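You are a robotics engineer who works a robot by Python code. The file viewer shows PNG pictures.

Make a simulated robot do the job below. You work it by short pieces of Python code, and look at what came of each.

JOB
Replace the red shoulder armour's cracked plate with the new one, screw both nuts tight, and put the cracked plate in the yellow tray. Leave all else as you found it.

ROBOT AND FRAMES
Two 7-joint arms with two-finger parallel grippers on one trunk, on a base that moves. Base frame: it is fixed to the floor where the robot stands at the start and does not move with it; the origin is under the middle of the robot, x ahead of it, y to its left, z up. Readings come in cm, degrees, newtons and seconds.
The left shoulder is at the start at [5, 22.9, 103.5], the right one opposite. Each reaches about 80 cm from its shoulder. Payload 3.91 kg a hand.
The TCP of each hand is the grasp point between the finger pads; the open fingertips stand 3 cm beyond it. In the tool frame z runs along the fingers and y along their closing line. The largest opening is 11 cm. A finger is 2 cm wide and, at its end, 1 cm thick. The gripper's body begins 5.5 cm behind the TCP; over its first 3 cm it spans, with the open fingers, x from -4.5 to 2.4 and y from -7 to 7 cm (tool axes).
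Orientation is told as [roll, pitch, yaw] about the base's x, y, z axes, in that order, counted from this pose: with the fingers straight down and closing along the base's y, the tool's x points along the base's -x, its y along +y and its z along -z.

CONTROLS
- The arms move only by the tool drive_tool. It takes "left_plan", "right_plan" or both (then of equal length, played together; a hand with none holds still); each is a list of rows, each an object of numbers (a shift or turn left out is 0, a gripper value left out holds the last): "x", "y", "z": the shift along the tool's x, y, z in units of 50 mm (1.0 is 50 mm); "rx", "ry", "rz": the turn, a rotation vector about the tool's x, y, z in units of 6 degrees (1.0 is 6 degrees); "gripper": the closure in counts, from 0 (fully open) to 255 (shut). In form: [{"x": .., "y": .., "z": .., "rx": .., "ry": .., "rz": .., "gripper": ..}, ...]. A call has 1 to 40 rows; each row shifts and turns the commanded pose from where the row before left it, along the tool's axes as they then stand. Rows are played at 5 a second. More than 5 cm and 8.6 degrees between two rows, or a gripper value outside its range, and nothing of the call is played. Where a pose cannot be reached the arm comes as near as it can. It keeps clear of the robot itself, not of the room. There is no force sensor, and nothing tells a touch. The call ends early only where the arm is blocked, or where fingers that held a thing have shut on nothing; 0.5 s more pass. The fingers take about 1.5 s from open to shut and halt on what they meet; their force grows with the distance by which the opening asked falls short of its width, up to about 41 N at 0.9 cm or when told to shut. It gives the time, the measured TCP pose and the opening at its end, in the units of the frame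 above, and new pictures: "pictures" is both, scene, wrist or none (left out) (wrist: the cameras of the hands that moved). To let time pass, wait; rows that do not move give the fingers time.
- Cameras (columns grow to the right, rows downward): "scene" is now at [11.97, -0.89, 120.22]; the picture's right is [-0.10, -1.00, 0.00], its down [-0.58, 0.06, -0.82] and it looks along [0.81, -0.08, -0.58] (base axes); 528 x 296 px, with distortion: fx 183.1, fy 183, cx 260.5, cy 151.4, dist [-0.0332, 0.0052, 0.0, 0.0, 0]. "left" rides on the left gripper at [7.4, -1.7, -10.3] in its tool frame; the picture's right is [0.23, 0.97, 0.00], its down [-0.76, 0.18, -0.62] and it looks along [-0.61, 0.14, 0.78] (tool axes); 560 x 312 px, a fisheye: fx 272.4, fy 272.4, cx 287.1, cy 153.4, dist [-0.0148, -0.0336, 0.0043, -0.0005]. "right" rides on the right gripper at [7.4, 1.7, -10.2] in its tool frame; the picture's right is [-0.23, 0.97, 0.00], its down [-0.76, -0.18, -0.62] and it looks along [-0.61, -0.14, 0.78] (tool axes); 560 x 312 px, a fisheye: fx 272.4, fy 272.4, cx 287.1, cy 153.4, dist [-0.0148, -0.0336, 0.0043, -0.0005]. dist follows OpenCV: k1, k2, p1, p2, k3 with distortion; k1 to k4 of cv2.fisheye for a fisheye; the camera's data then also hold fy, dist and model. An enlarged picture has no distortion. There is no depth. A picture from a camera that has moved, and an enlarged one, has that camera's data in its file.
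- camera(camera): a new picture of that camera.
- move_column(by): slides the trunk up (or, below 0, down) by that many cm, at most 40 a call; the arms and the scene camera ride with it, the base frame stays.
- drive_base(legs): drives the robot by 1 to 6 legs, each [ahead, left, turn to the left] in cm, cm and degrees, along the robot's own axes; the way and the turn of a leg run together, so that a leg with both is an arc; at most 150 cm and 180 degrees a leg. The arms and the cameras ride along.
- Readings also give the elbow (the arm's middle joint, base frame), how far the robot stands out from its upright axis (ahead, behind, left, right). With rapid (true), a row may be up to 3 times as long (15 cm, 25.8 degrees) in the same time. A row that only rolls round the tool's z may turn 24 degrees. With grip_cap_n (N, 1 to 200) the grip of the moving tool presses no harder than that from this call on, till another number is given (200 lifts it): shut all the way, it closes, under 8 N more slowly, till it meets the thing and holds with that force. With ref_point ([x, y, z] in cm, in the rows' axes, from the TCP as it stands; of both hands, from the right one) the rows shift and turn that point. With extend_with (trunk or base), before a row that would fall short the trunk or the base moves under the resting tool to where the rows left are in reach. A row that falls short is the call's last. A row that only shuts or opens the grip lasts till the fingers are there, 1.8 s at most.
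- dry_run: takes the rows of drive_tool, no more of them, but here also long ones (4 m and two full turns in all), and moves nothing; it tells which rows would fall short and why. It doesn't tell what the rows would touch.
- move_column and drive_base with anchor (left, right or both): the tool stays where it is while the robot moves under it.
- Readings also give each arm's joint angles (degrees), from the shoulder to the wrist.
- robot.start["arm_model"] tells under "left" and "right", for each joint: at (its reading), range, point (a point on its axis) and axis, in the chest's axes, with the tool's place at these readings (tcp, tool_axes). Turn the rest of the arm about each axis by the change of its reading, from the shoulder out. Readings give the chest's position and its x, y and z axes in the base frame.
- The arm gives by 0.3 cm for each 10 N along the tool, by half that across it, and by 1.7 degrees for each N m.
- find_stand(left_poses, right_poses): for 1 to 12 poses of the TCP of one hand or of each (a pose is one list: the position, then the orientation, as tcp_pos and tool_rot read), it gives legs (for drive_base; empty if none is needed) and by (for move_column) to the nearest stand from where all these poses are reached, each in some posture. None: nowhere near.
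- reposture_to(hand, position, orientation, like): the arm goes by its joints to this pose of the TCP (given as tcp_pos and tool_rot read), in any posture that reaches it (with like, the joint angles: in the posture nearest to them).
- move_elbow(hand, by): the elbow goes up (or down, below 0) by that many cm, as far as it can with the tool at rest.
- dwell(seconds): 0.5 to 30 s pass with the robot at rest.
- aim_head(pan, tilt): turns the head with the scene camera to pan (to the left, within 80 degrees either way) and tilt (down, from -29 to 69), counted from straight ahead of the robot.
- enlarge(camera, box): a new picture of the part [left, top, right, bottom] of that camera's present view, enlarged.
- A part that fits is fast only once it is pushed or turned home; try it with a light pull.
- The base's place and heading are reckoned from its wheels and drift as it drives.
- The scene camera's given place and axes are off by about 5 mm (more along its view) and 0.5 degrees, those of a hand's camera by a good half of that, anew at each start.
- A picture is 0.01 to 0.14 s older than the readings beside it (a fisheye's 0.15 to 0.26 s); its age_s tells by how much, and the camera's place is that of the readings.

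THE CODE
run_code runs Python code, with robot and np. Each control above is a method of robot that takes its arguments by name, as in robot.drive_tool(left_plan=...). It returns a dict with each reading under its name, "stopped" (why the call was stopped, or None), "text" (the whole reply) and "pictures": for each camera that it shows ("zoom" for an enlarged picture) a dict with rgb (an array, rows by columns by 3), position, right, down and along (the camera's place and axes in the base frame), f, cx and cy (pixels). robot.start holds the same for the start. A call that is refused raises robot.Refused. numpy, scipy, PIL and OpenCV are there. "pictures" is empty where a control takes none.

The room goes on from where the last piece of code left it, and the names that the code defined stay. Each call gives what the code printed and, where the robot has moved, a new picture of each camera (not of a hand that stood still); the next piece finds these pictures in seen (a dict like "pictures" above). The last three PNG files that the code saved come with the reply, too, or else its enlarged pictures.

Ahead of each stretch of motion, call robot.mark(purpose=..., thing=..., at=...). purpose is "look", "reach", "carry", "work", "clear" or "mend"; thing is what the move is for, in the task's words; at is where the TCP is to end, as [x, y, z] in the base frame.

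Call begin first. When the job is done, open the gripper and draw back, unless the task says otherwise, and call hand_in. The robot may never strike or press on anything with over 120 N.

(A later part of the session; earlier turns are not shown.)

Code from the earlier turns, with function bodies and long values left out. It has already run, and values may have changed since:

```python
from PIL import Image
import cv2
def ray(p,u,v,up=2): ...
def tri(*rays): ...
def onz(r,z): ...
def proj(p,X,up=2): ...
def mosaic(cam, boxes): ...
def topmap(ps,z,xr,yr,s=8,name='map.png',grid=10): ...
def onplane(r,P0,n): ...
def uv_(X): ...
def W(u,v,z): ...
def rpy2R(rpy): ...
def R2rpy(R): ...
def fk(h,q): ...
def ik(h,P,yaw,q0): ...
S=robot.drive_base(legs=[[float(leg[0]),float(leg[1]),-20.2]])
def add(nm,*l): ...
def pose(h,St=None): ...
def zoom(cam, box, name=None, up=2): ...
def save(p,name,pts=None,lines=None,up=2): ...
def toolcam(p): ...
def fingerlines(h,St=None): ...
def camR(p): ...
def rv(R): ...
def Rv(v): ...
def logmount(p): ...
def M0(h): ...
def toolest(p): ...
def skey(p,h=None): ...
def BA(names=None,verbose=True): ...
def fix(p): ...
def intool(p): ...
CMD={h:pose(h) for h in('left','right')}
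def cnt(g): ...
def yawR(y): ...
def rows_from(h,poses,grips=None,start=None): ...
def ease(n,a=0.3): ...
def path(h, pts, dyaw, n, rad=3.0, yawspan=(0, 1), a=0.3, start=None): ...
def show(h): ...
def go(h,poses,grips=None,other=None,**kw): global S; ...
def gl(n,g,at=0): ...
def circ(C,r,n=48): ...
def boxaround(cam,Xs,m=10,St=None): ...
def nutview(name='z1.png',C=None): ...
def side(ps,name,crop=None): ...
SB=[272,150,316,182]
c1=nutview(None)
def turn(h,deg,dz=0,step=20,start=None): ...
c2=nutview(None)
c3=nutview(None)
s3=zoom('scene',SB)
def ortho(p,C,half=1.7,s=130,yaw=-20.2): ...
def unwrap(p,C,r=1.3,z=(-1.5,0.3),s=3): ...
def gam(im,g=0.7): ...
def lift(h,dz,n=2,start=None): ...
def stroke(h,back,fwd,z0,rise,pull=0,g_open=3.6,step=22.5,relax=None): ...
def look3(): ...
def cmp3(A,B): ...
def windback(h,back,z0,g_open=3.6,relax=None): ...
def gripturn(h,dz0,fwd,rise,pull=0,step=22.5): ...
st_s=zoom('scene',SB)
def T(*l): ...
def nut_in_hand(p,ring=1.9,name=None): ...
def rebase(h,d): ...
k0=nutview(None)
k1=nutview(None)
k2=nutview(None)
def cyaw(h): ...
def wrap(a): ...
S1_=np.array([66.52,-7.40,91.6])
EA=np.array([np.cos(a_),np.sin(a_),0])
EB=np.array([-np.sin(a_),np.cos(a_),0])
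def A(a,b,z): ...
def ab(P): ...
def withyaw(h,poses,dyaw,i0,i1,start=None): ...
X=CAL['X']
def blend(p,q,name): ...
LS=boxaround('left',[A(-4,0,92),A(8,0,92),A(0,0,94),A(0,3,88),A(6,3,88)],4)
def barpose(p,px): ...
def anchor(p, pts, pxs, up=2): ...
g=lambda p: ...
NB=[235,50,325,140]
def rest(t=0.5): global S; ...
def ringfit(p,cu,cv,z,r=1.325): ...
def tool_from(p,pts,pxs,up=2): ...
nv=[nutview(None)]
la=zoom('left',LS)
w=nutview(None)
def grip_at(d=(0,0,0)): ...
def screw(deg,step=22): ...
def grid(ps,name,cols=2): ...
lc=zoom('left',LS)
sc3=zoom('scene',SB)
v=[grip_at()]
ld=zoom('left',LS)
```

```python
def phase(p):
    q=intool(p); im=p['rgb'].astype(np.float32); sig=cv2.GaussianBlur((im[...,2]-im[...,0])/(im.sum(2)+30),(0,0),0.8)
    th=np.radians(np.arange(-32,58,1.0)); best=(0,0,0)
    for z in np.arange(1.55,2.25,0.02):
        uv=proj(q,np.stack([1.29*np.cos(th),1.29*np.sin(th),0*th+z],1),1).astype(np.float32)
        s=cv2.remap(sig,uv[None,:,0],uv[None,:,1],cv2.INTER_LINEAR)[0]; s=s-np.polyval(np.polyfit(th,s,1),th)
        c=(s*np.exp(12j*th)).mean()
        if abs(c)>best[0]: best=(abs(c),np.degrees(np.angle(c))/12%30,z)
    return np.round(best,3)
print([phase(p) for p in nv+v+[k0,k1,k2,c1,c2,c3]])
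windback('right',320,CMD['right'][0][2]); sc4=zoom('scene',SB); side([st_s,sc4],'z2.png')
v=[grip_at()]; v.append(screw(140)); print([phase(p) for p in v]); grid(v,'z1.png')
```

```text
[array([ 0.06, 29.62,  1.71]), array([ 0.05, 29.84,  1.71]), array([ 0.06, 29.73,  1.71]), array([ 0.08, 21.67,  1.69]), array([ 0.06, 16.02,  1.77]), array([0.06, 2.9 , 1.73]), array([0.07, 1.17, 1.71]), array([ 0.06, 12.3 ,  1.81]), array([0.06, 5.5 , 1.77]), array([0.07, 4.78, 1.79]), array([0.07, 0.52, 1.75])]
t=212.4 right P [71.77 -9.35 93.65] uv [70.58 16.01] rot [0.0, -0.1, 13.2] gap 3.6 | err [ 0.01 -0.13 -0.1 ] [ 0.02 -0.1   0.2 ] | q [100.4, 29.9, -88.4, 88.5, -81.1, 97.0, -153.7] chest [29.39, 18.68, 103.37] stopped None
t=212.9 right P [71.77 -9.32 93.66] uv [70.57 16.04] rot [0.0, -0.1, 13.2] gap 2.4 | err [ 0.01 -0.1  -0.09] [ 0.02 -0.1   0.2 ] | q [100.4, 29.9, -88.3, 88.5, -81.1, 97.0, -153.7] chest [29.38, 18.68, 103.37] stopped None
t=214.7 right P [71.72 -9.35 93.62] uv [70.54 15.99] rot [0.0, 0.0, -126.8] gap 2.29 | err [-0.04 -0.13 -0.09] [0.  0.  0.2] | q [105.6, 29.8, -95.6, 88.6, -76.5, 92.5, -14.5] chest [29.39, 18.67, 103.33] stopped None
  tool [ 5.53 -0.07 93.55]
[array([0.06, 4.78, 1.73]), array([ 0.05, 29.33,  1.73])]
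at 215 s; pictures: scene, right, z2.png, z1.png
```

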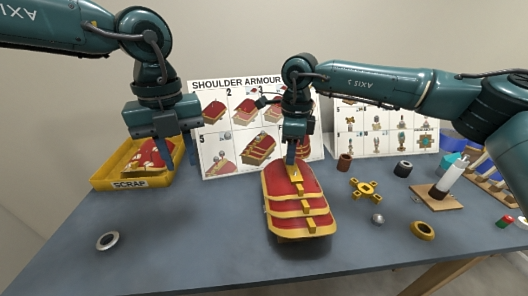

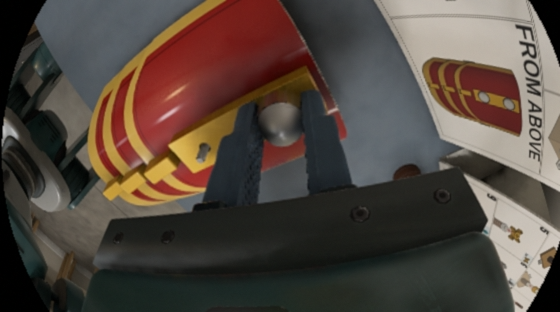

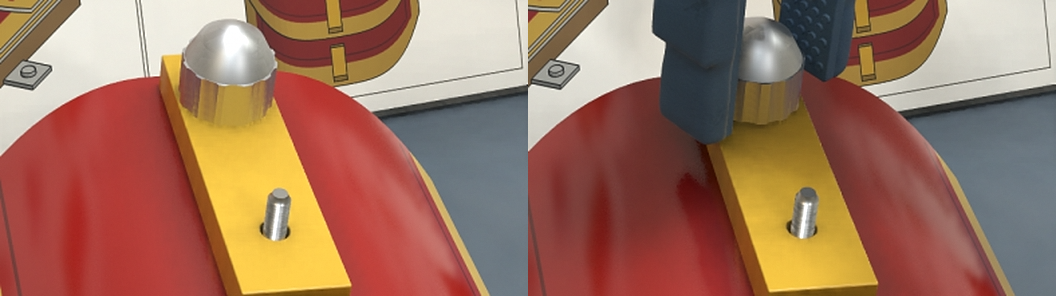

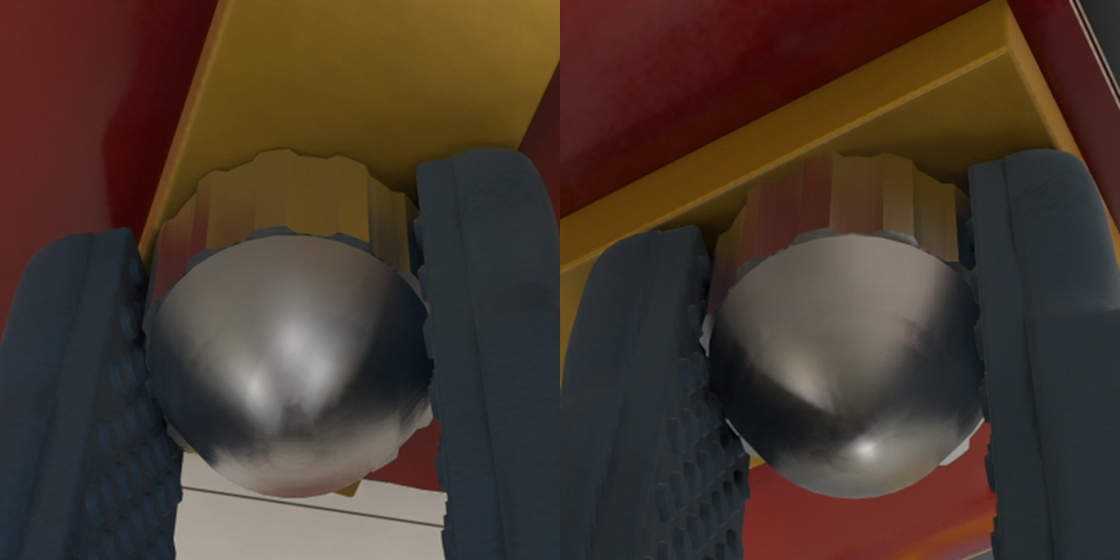

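```python
def yawerr(): return rv(pose('right')[1]@CMD['right'][1].T)[2]
ph=phase(v[-1])[1]
for i in range(4):
    v.append(screw(37,step=10)); p2=phase(v[-1]); d=(p2[1]-ph+15)%30-15; ph=p2[1]
    print(i,'phase',p2,'d',d,'yawerr',yawerr())
    if abs(d)>2.5 or abs(yawerr())>0.9: break
side(v[-2:],'z1.png'); side([st_s,zoom('scene',SB)],'z2.png')
```

```text
t=216.0 right P [71.7  -9.3  93.48] uv [70.5  16.03] rot [0.0, 0.0, -163.3] gap 2.29 | err [-0.06 -0.08 -0.22] [0.  0.  0.7] | q [106.7, 29.7, -97.3, 88.6, -75.5, 91.5, 21.9] chest [29.39, 18.67, 103.34] stopped None
  tool [ 5.57 -0.06 93.51]
0 phase [ 0.04 29.08  1.71] d -0.24900000000000233 yawerr 0.6999999999999974
t=217.2 right P [71.68 -9.27 93.47] uv [70.47 16.05] rot [0.0, 0.0, 160.3] gap 2.3 | err [-0.08 -0.05 -0.22] [0.  0.  1.3] | q [108.9, 29.5, -100.5, 88.8, -73.6, 89.4, 57.8] chest [29.44, 18.65, 103.6] stopped None
  tool [ 5.51 -0.05 93.45]
1 phase [ 0.05 25.52  1.75] d -3.562999999999999 yawerr 1.3000000000000058
at 217 s; pictures: scene, right, z1.png, z2.png
```

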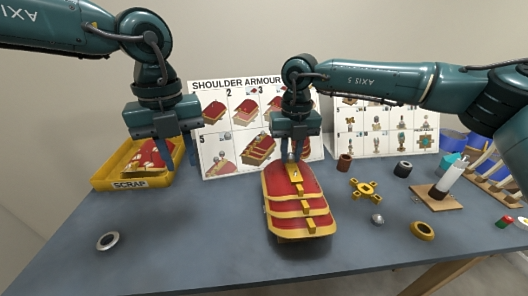

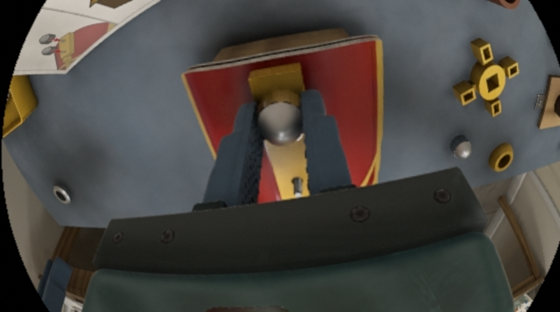

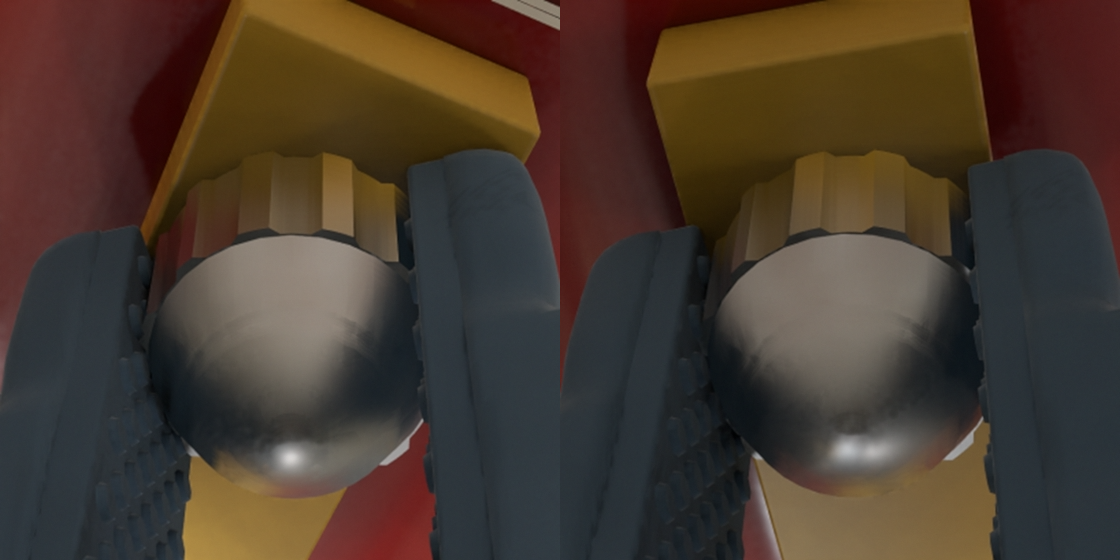

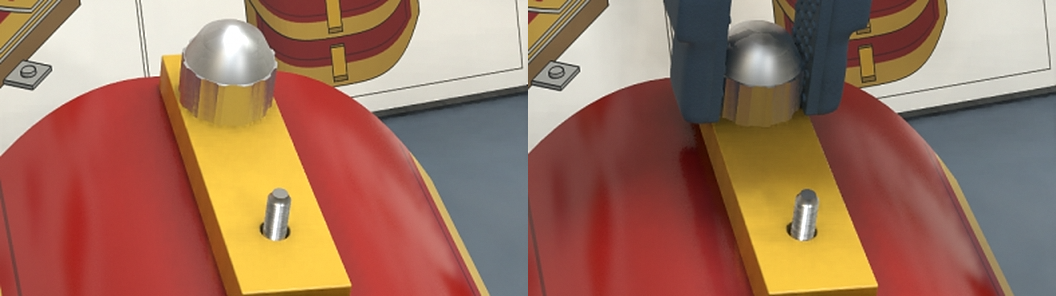

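```python
sA=zoom('scene',SB); y0=S['right_tool_rot'][2]
v.append(screw(12,step=6)); print(phase(v[-2]),phase(v[-1]),'hand turned',S['right_tool_rot'][2]-y0,'yawerr',yawerr())
sB=zoom('scene',SB); side(v[-2:],'z1.png'); side([sA,sB],'z2.png')
```

```text
t=217.9 right P [71.73 -9.29 93.47] uv [70.53 16.05] rot [0.1, 0.1, 147.9] gap 2.4 | err [-0.03 -0.07 -0.22] [-0.14 -0.03  0.9 ] | q [109.4, 29.3, -101.2, 88.7, -73.2, 88.9, 70.0] chest [29.46, 18.64, 103.6] stopped None
  tool [ 5.55 -0.04 93.48]
[ 0.05 25.52  1.75] [ 0.05 18.7   1.65] hand turned -12.400000000000006 yawerr 0.899912276607716
at 218 s; pictures: scene, right, z1.png, z2.png
```

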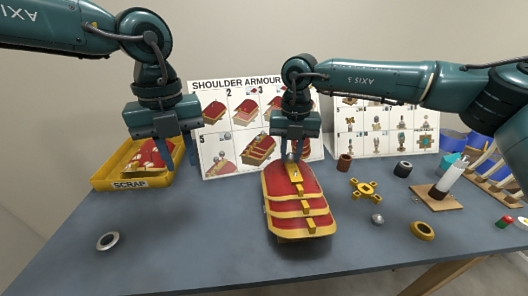

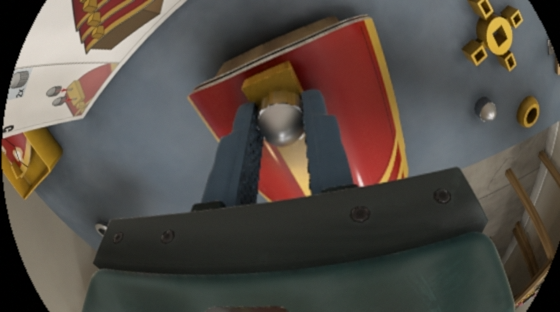

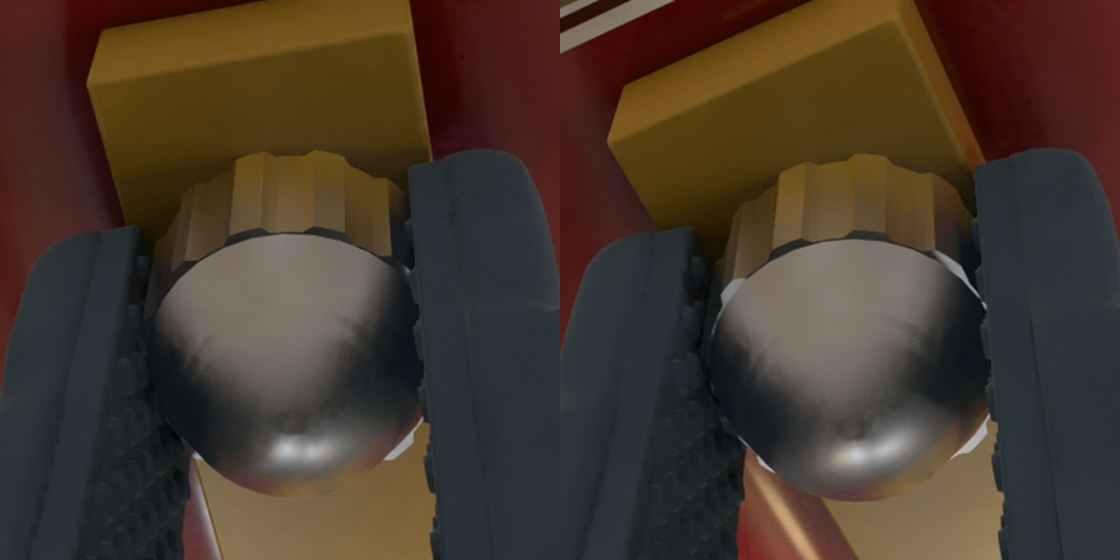

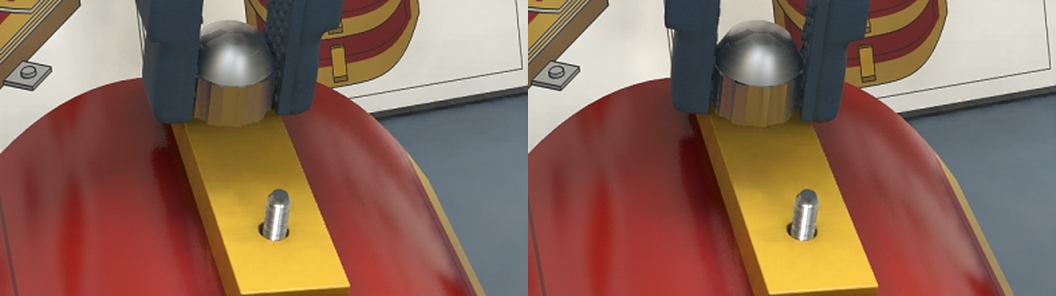

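```python
y0=S['right_tool_rot'][2]
v.append(screw(20,step=7)); print(phase(v[-2]),phase(v[-1]),'hand turned',S['right_tool_rot'][2]-y0,'yawerr',yawerr())
sC=zoom('scene',SB); side(v[-2:],'z1.png'); side([sB,sC],'z2.png')
```

```text
t=218.9 right P [71.73 -9.29 93.47] uv [70.53 16.05] rot [-0.1, 0.2, 127.4] gap 2.43 | err [-0.03 -0.07 -0.22] [-0.1 -0.2  0.4] | q [110.3, 29.1, -102.5, 88.7, -72.4, 88.1, 90.2] chest [29.45, 18.65, 103.6] stopped None
  tool [ 5.54 -0.03 93.49]
[ 0.05 18.7   1.65] [ 0.05 29.14  1.67] hand turned -20.5 yawerr 0.4001740252289806
at 219 s; pictures: scene, right, z1.png, z2.png
```

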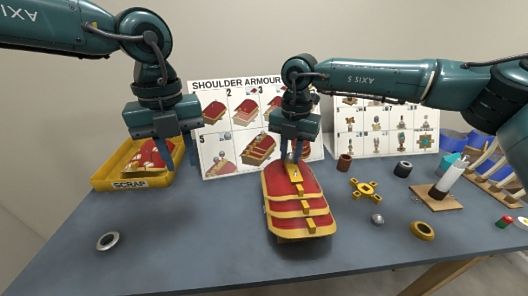

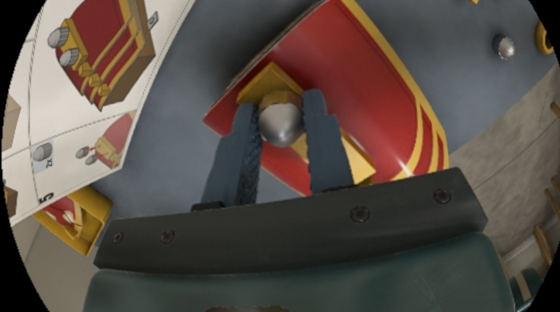

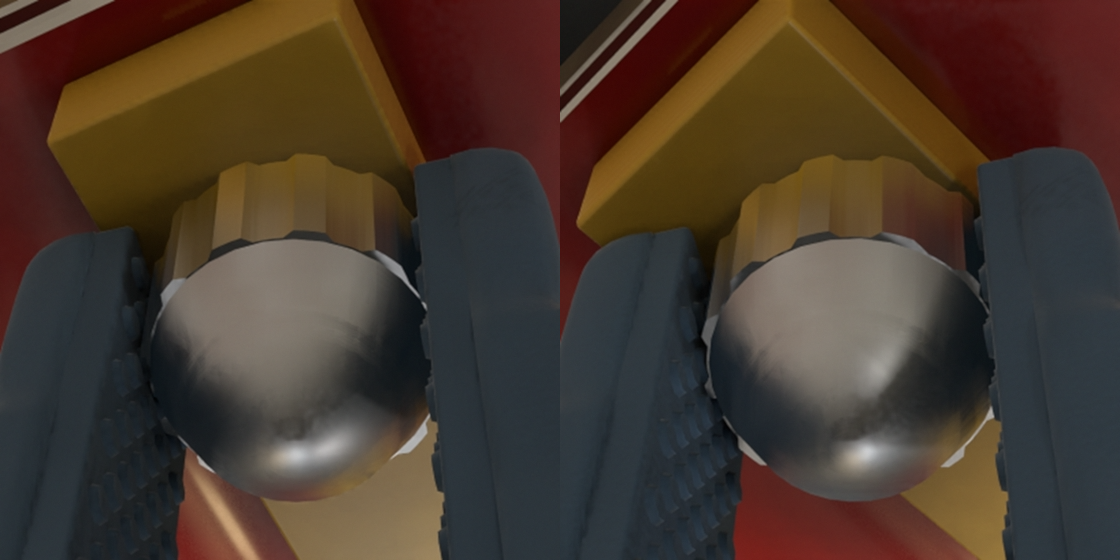

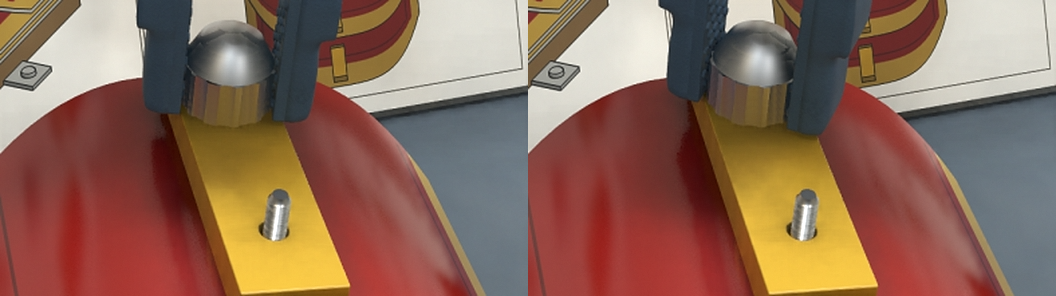

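```python
G1=np.array([52.45,-23.41,83.3])
robot.mark(purpose='reach',thing='front nut',at=[float(x) for x in G1])
rebase('right',[-0.04,-0.08,-0.15])
pp=[CMD['right']]+lift('right',3.0,3); P=pp[-1][0]
pp+=withyaw('right',path('right',[P+[0,0,2.0],np.r_[G1[:2],93.5],np.r_[G1[:2],86.8]],0,17,rad=4,a=0.25,start=pp[-1]),wrap(249.8-cyaw('right')),0,17,start=pp[-1])
print([uv_(p[0]) for p in pp[3:12]])
go('right',pp+[pp[-1]]*2,gl(len(pp)+2,cnt(3.8),0))
nh=zoom('right',NB); print(toolest(nh)[0]); save(intool(nh),'z2.png',lines=[circ([0,0,5.38],1.32),circ([0,0,6.8],1.32)])
sD=zoom('scene',SB); side([st_s,sD],'z1.png'); lD=zoom('left',LS,'z3.png')
```

```text
[array([70.52, 16.04, 96.54]), array([70.52, 16.04, 96.82]), array([70.51, 16.02, 97.68]), array([69.78, 14.93, 98.08]), array([68.68, 13.26, 97.83]), array([67.35, 11.27, 97.33]), array([66.03,  9.27, 96.82]), array([64.7 ,  7.28, 96.32]), array([63.38,  5.28, 95.81])]
t=223.8 right P [ 52.54 -23.61  86.8 ] uv [57.46 -4.02] rot [-0.2, 0.1, -109.6] gap 3.85 | err [ 0.09 -0.2   0.  ] [0.16 0.15 0.6 ] | q [102.7, 76.4, -99.4, 123.6, -85.7, 90.9, -43.0] chest [29.44, 18.65, 103.63] stopped None
[ 52.52 -23.54  86.78]
at 224 s; pictures: scene, right, z2.png, z1.png, z3.png
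```

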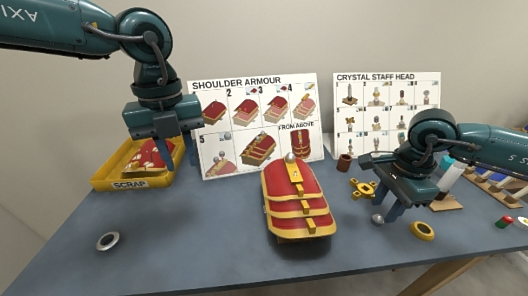

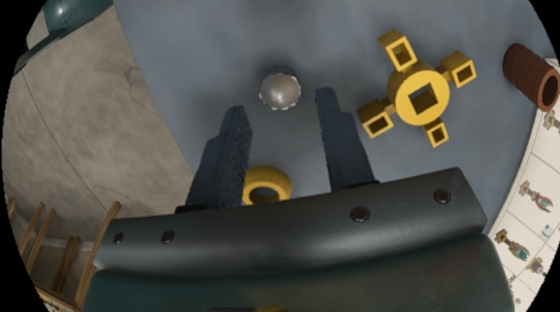

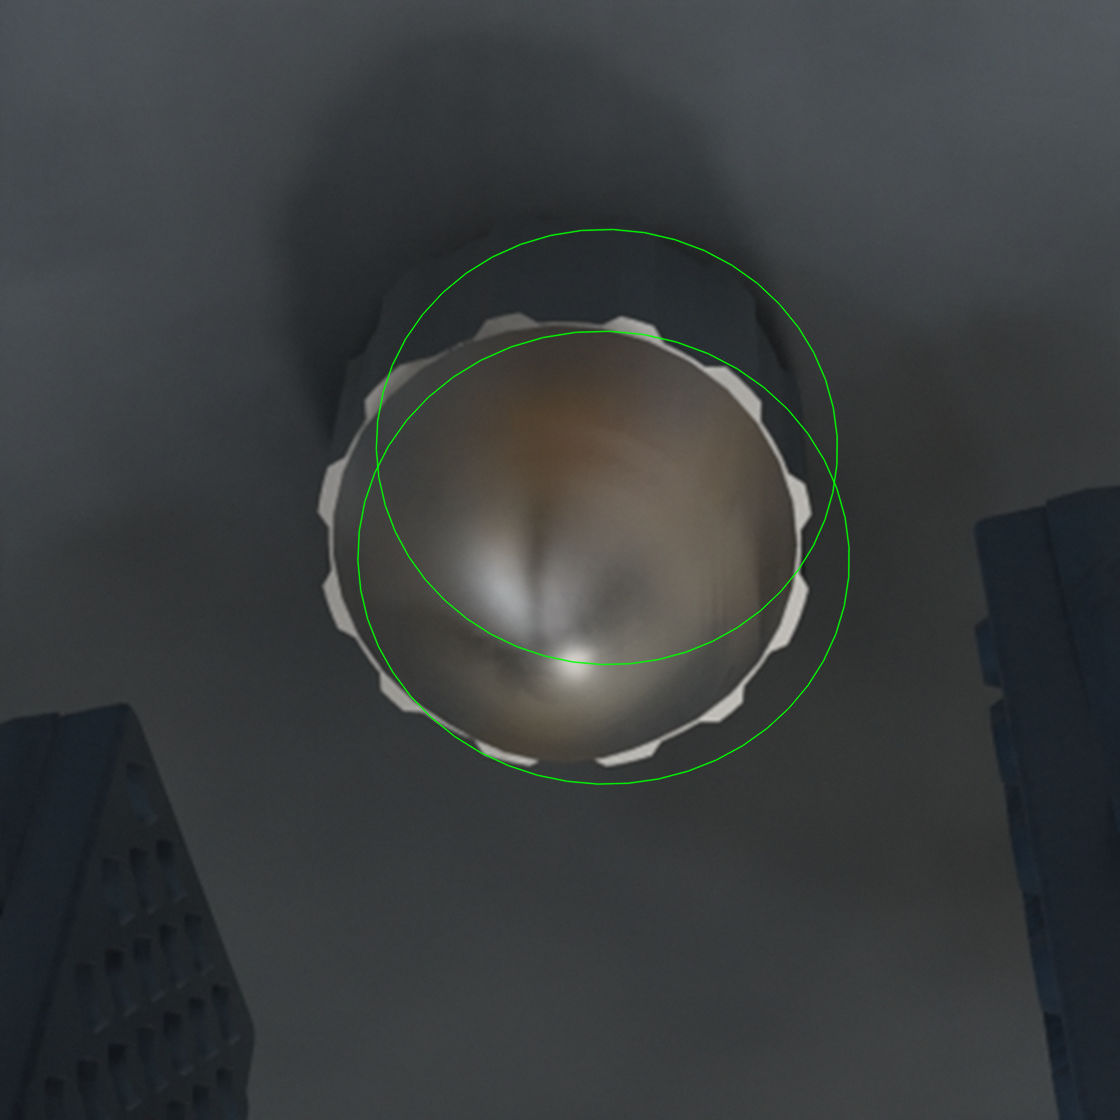

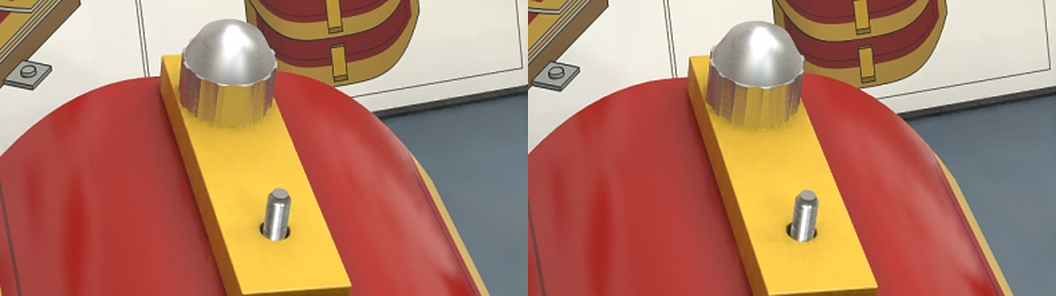

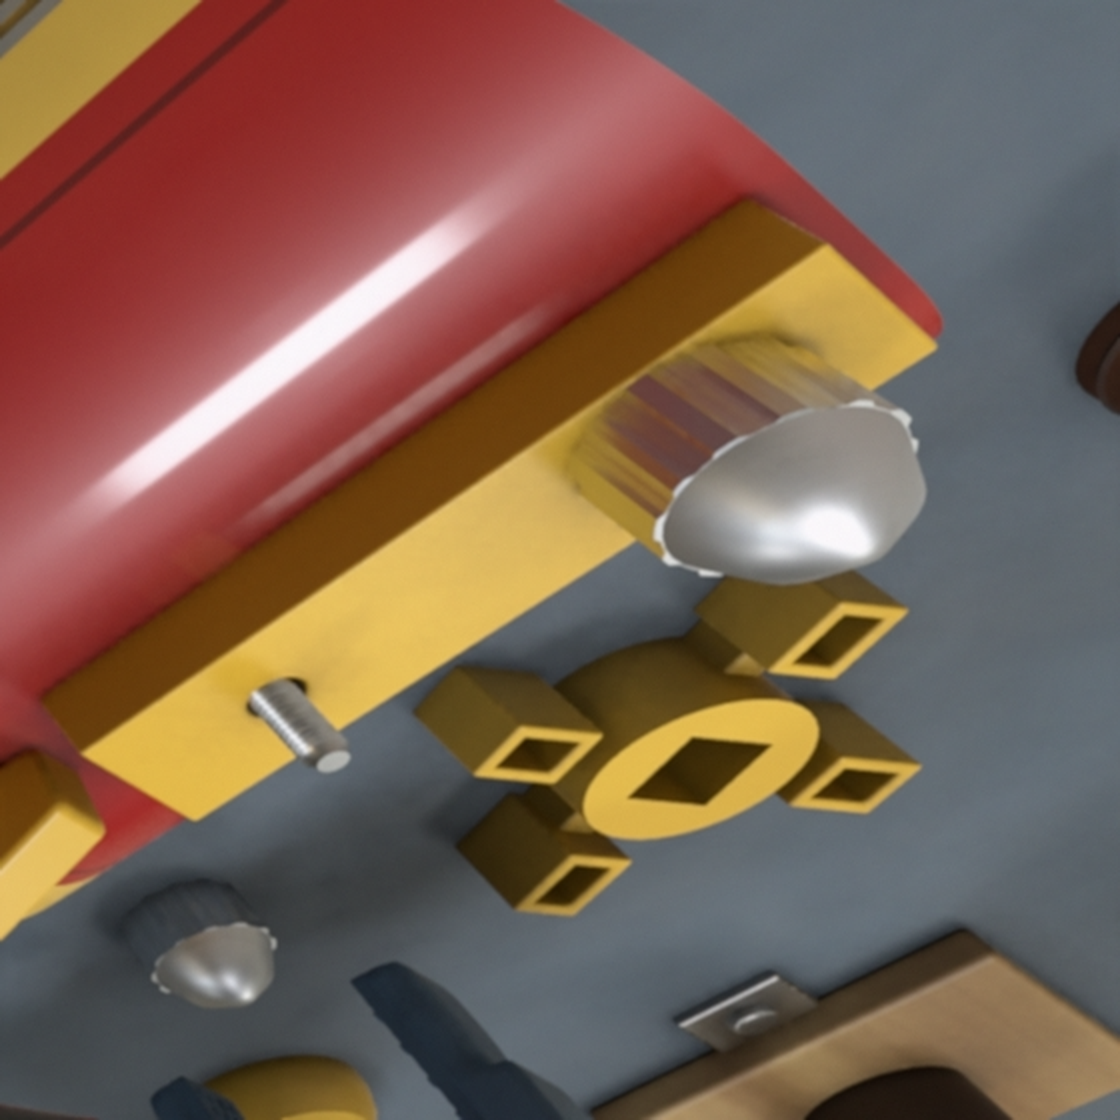

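```python
c=ringfit(nh,565,539.5,5.38)
P,R=CMD['right']
pp=path('right',[P+R@(c-[0,0,1.95])],0,5)
go('right',pp+[pp[-1]]*2,gl(7,255,6))
ng1=nutview(None); nut_in_hand(ng1,1.92,'z1.png'); print(toolest(ng1)[0],phase(ng1))
robot.mark(purpose='carry',thing='front nut onto its stud',at=[float(S1_[0]),float(S1_[1]),94.1])
P=CMD['right'][0]
pp=lift('right',1.0,2)
pp+=withyaw('right',path('right',[np.r_[P[:2],94.5],np.r_[S1_[:2],98.8],np.r_[S1_[:2]+[0.0,0.05],95.5]],0,19,rad=5,a=0.22,start=pp[-1]),wrap(20-cyaw('right')),0,18,start=pp[-1])
go('right',pp+[pp[-1]]*2)
o_r=zoom('right',[225,0,355,150]); o_s=zoom('scene',SB); o_l=zoom('left',LS); print(ab(toolest(o_r)[0]))
save(fix(o_r),'z2.png',pts=[X['barFL'],X['barFR']])
oS=anchor(sD,[S1_],[(807.5-528,195)],up=1); oS['rgb']=o_s['rgb']; oL=anchor(lD,[S1_],[(334,761)]); oL['rgb']=o_l['rgb']
zb_=toolest(o_r)[0][2]-3.33; L_=[circ(np.r_[S1_[:2],zb_],1.325),circ(np.r_[S1_[:2],zb_+1.42],1.325)]
save(oS,'za.png',lines=L_); save(oL,'zb.png',lines=L_)
Image.fromarray(np.vstack([np.array(Image.open('za.png')),np.array(Image.open('zb.png'))[500:,:1056]])).save('z3.png')
import os; os.remove('za.png'); os.remove('zb.png')
```

```text
ring [ 0.14 -0.17] 5.38 size [495.27 458.15]
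t=225.8 right P [ 52.42 -23.32  83.34] uv [57.25 -3.79] rot [-0.2, 0.1, -109.7] gap 2.3 | err [ 0.08 -0.11 -0.03] [0.16 0.15 0.5 ] | q [98.2, 76.4, -101.5, 124.1, -90.2, 86.1, -42.3] chest [29.45, 18.65, 103.63] stopped None
[ 52.41 -23.33  83.33] [ 0.02 14.29  1.91]
t=230.5 right P [66.54 -7.6  95.46] uv [65.07 15.84] rot [0.0, -0.1, 20.5] gap 2.3 | err [ 0.02 -0.25 -0.04] [ 0.03 -0.09  0.5 ] | q [104.7, 34.8, -88.4, 101.8, -76.1, 97.1, -152.0] chest [29.35, 18.62, 103.47] stopped None
[-0.   -0.08 95.47]
anchor [[0.01 0.01 0.  ]]
anchor [[-0.02  0.1  -0.11]]
at 231 s; pictures: scene, right, z1.png, z2.png, z3.png
```

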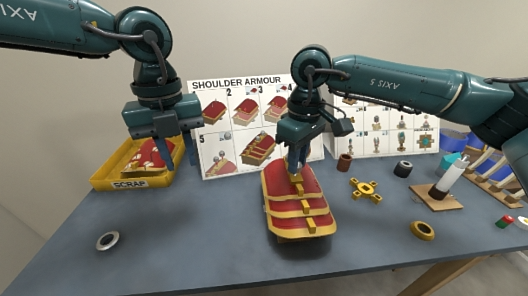

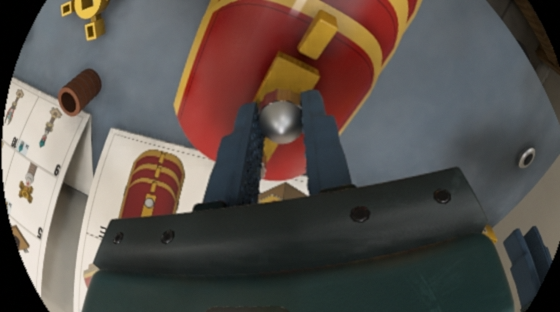

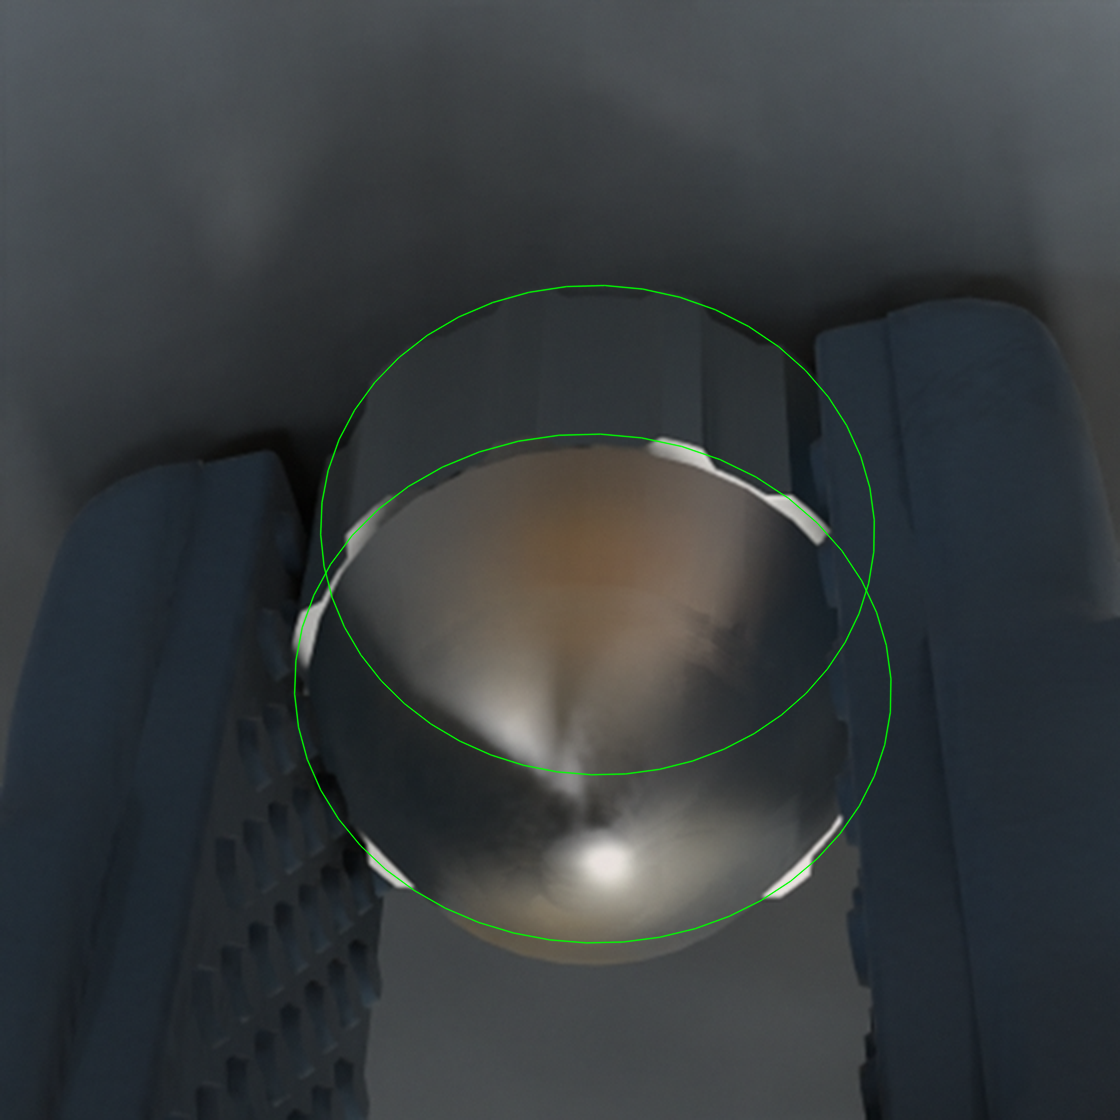

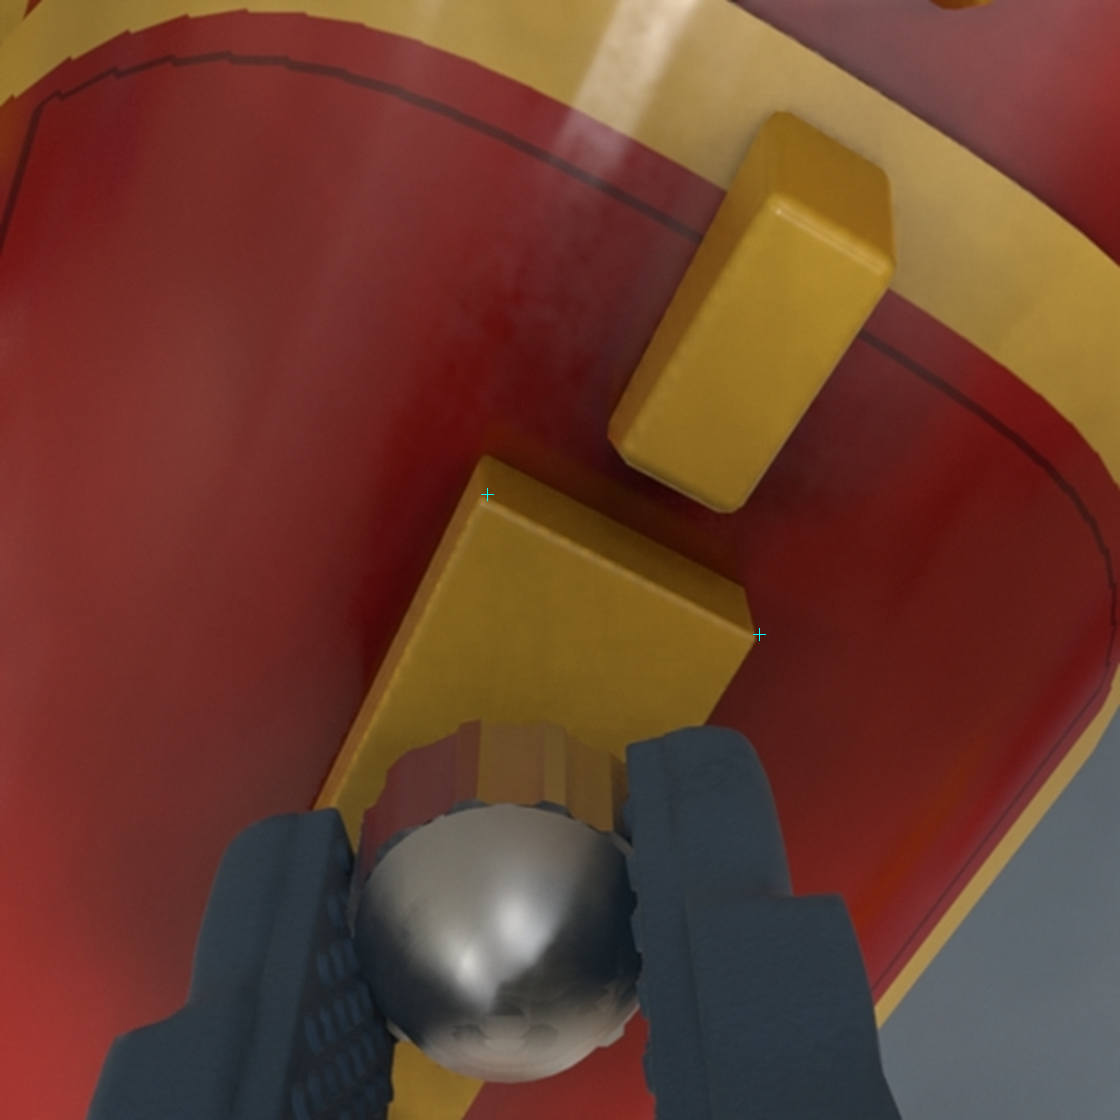

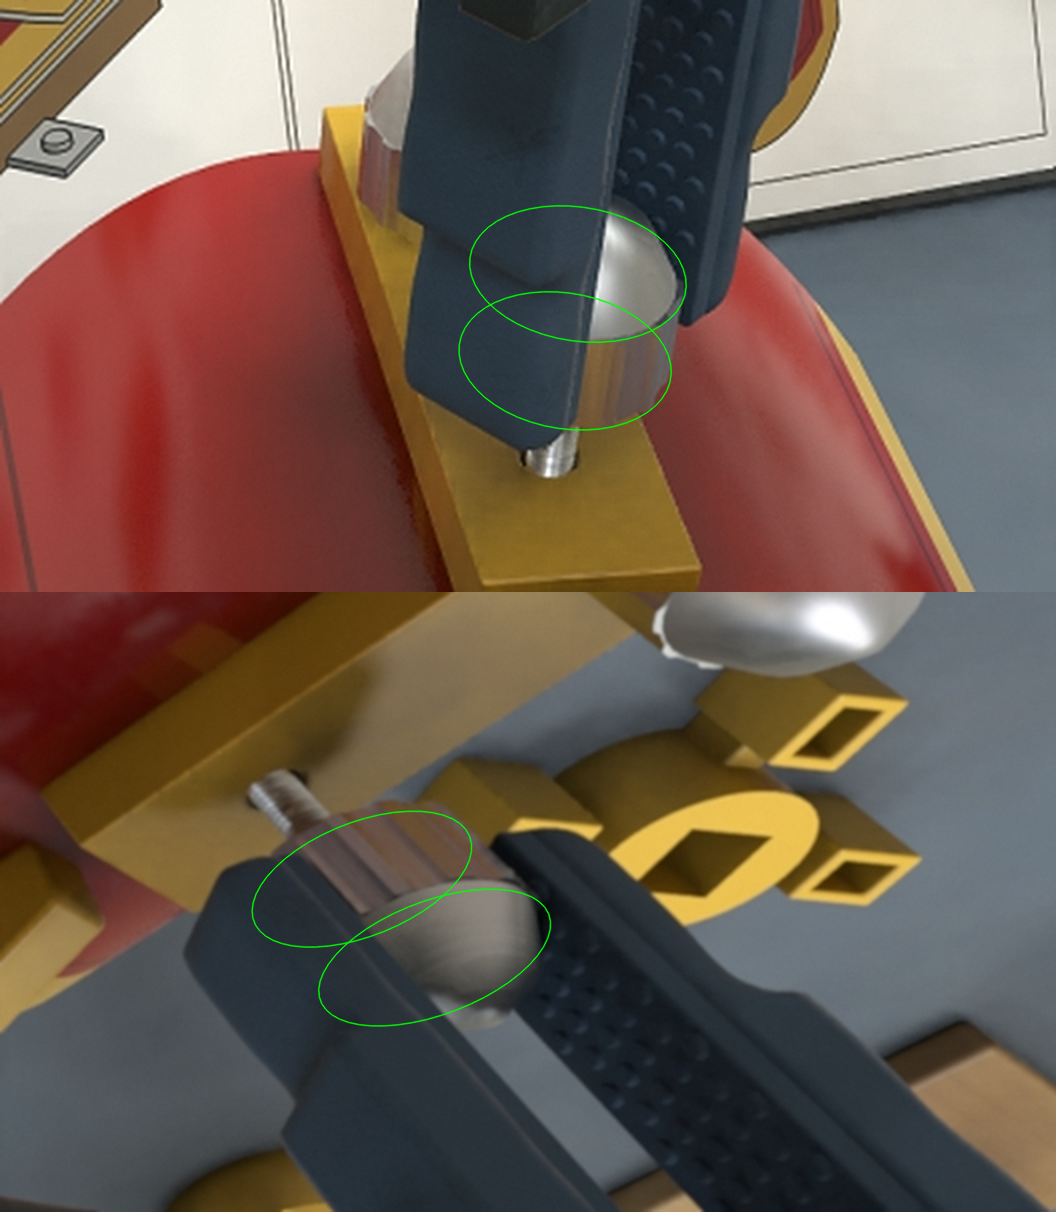

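```python
P,R=CMD['right']; Q=P+0.02*EB-0.02*EA
pp=[(Q+[0,0,-dz],R) for dz in (0.15,0.45,0.8,1.15,1.45,1.6,1.6)]
go('right',pp); nv=[nutview(None)]; z0=toolest(nv[0])[0]; s0=zoom('scene',SB); print(ab(z0))
assert z0[2]<94.4
robot.mark(purpose='work',thing='front nut: screw tight',at=[float(S1_[0]),float(S1_[1]),93.65])
pp=turn('right',-20,0,step=10); pp+=turn('right',-300,-0.06,step=22,start=pp[-1])
go('right',pp+[pp[-1]]); nv.append(nutview(None)); z1=toolest(nv[-1])[0]; la=zoom('left',LS); sa=zoom('scene',SB)
pp=lift('right',0.55,2); go('right',pp+[pp[-1]]); nv.append(nutview(None)); z2=toolest(nv[-1])[0]; lb=zoom('left',LS); sb=zoom('scene',SB)
print(ab(z1),ab(z2),[phase(p) for p in nv]); side(nv,'z1.png'); side([la,lb],'z2.png'); side([s0,sa,sb],'z3.png')
```

```text
t=232.0 right P [66.49 -7.48 94.29] uv [64.98 15.94] rot [-0.1, -0.1, 20.2] gap 2.3 | err [-0.02 -0.16  0.39] [-0.06 -0.13  0.2 ] | q [103.4, 34.9, -89.0, 102.5, -77.5, 96.1, -151.6] chest [29.31, 18.62, 103.48] stopped None
[-0.05 -0.11 94.32]
t=235.7 right P [66.39 -7.54 94.2 ] uv [64.91 15.85] rot [0.0, 0.1, 60.3] gap 2.3 | err [-0.12 -0.22  0.36] [-0.09  0.05  0.3 ] | q [127.9, 29.4, -120.5, 102.4, -59.5, 75.5, 160.2] chest [29.32, 18.61, 103.43] stopped None
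t=236.3 right P [66.39 -7.54 94.21] uv [64.91 15.85] rot [0.0, 0.1, 60.2] gap 2.3 | err [-0.12 -0.22 -0.18] [-0.09  0.05  0.2 ] | q [128.0, 29.4, -120.4, 102.6, -59.5, 75.5, 160.3] chest [29.38, 18.58, 103.42] stopped None
[-0.02 -0.08 94.18] [-0.01 -0.08 94.18] [array([ 0.07, 29.32,  1.91]), array([ 0.06, 29.33,  1.91]), array([ 0.07, 29.39,  1.91])]
at 236 s; pictures: scene, right, z1.png, z2.png, z3.png
```

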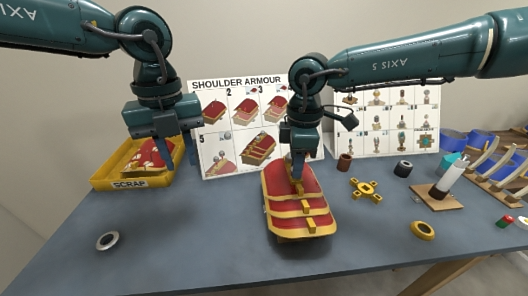

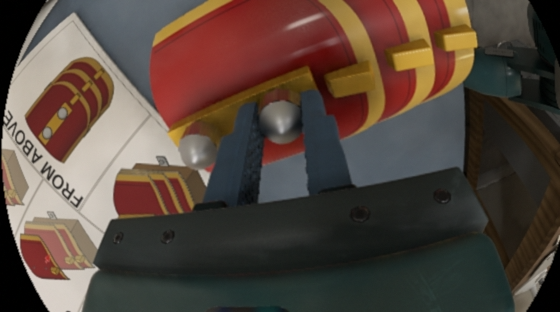

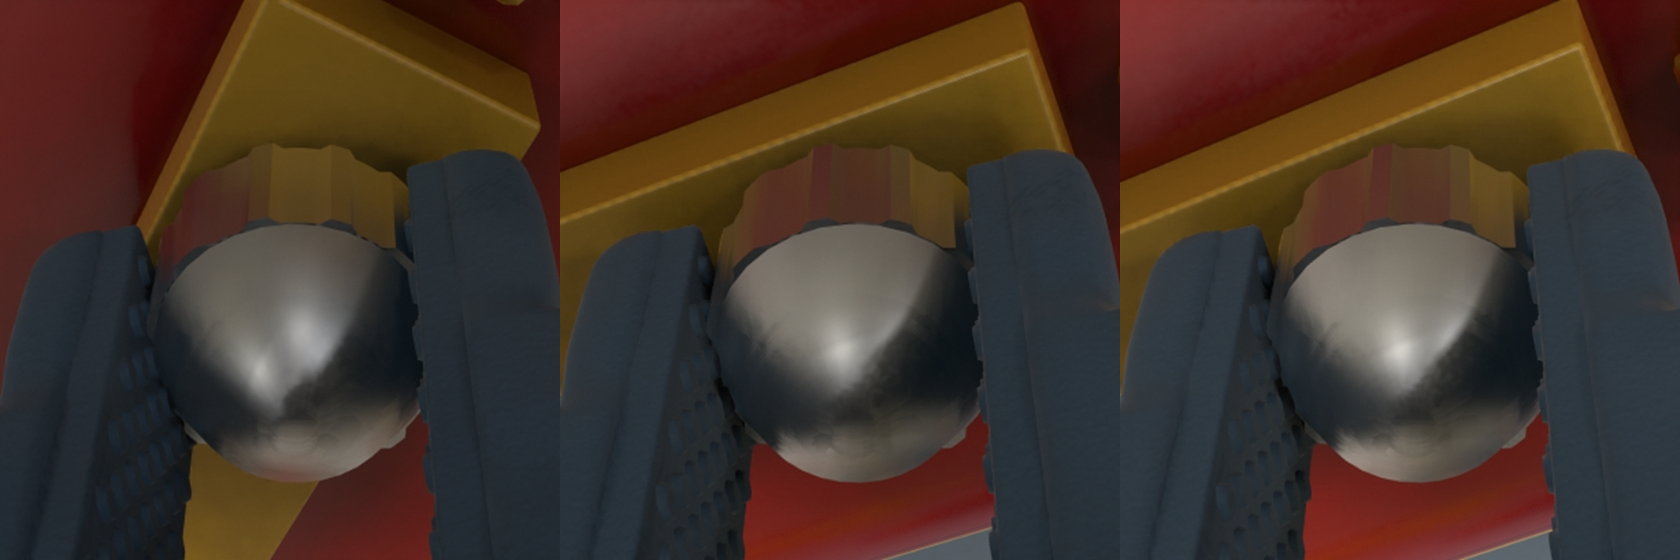

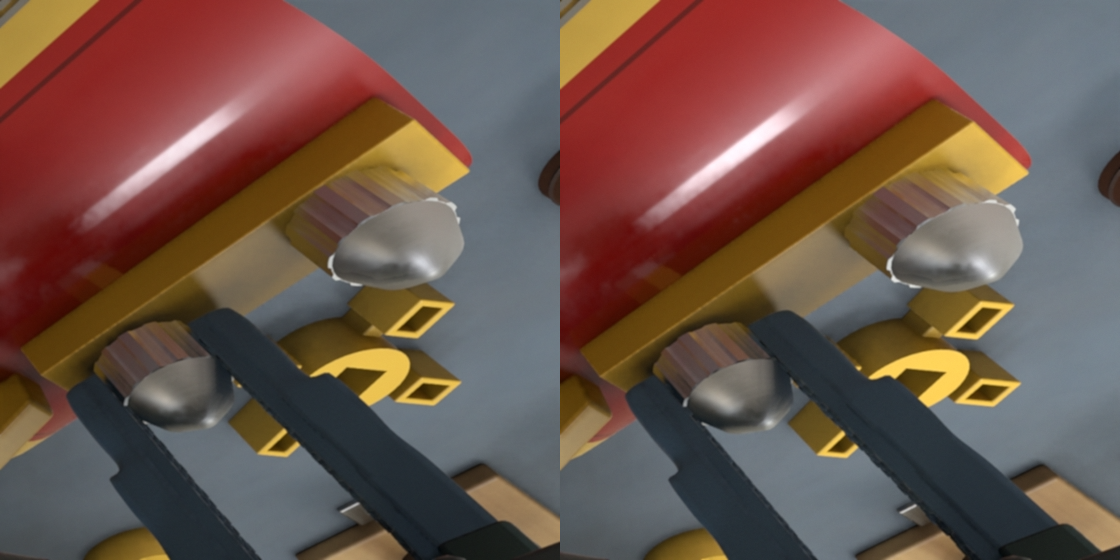

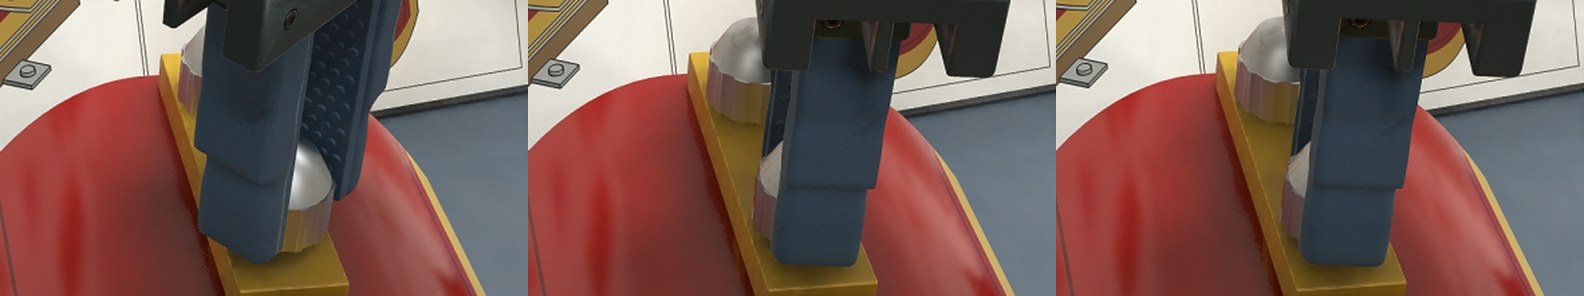

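```python
windback('right',320,94.1,relax=94.15); rest()
w=nutview(None); save(intool(w),'z1.png',lines=[circ([0,0,1.92],1.325),circ([0,0,3.34],1.325)]); print(ab(toolest(w)[0]))
side([s3,zoom('scene',SB)],'z2.png')
```

```text
t=240.2 right P [66.49 -7.39 94.17] uv [64.95 16.02] rot [0.1, -0.1, 20.4] gap 3.59 | err [-0.02 -0.07  0.07] [ 0.13 -0.06  0.4 ] | q [102.9, 35.0, -88.4, 102.6, -77.7, 96.2, -151.7] chest [29.36, 18.63, 103.48] stopped None
[-0.01  0.05 94.17]
at 241 s; pictures: scene, right, z1.png, z2.png
```

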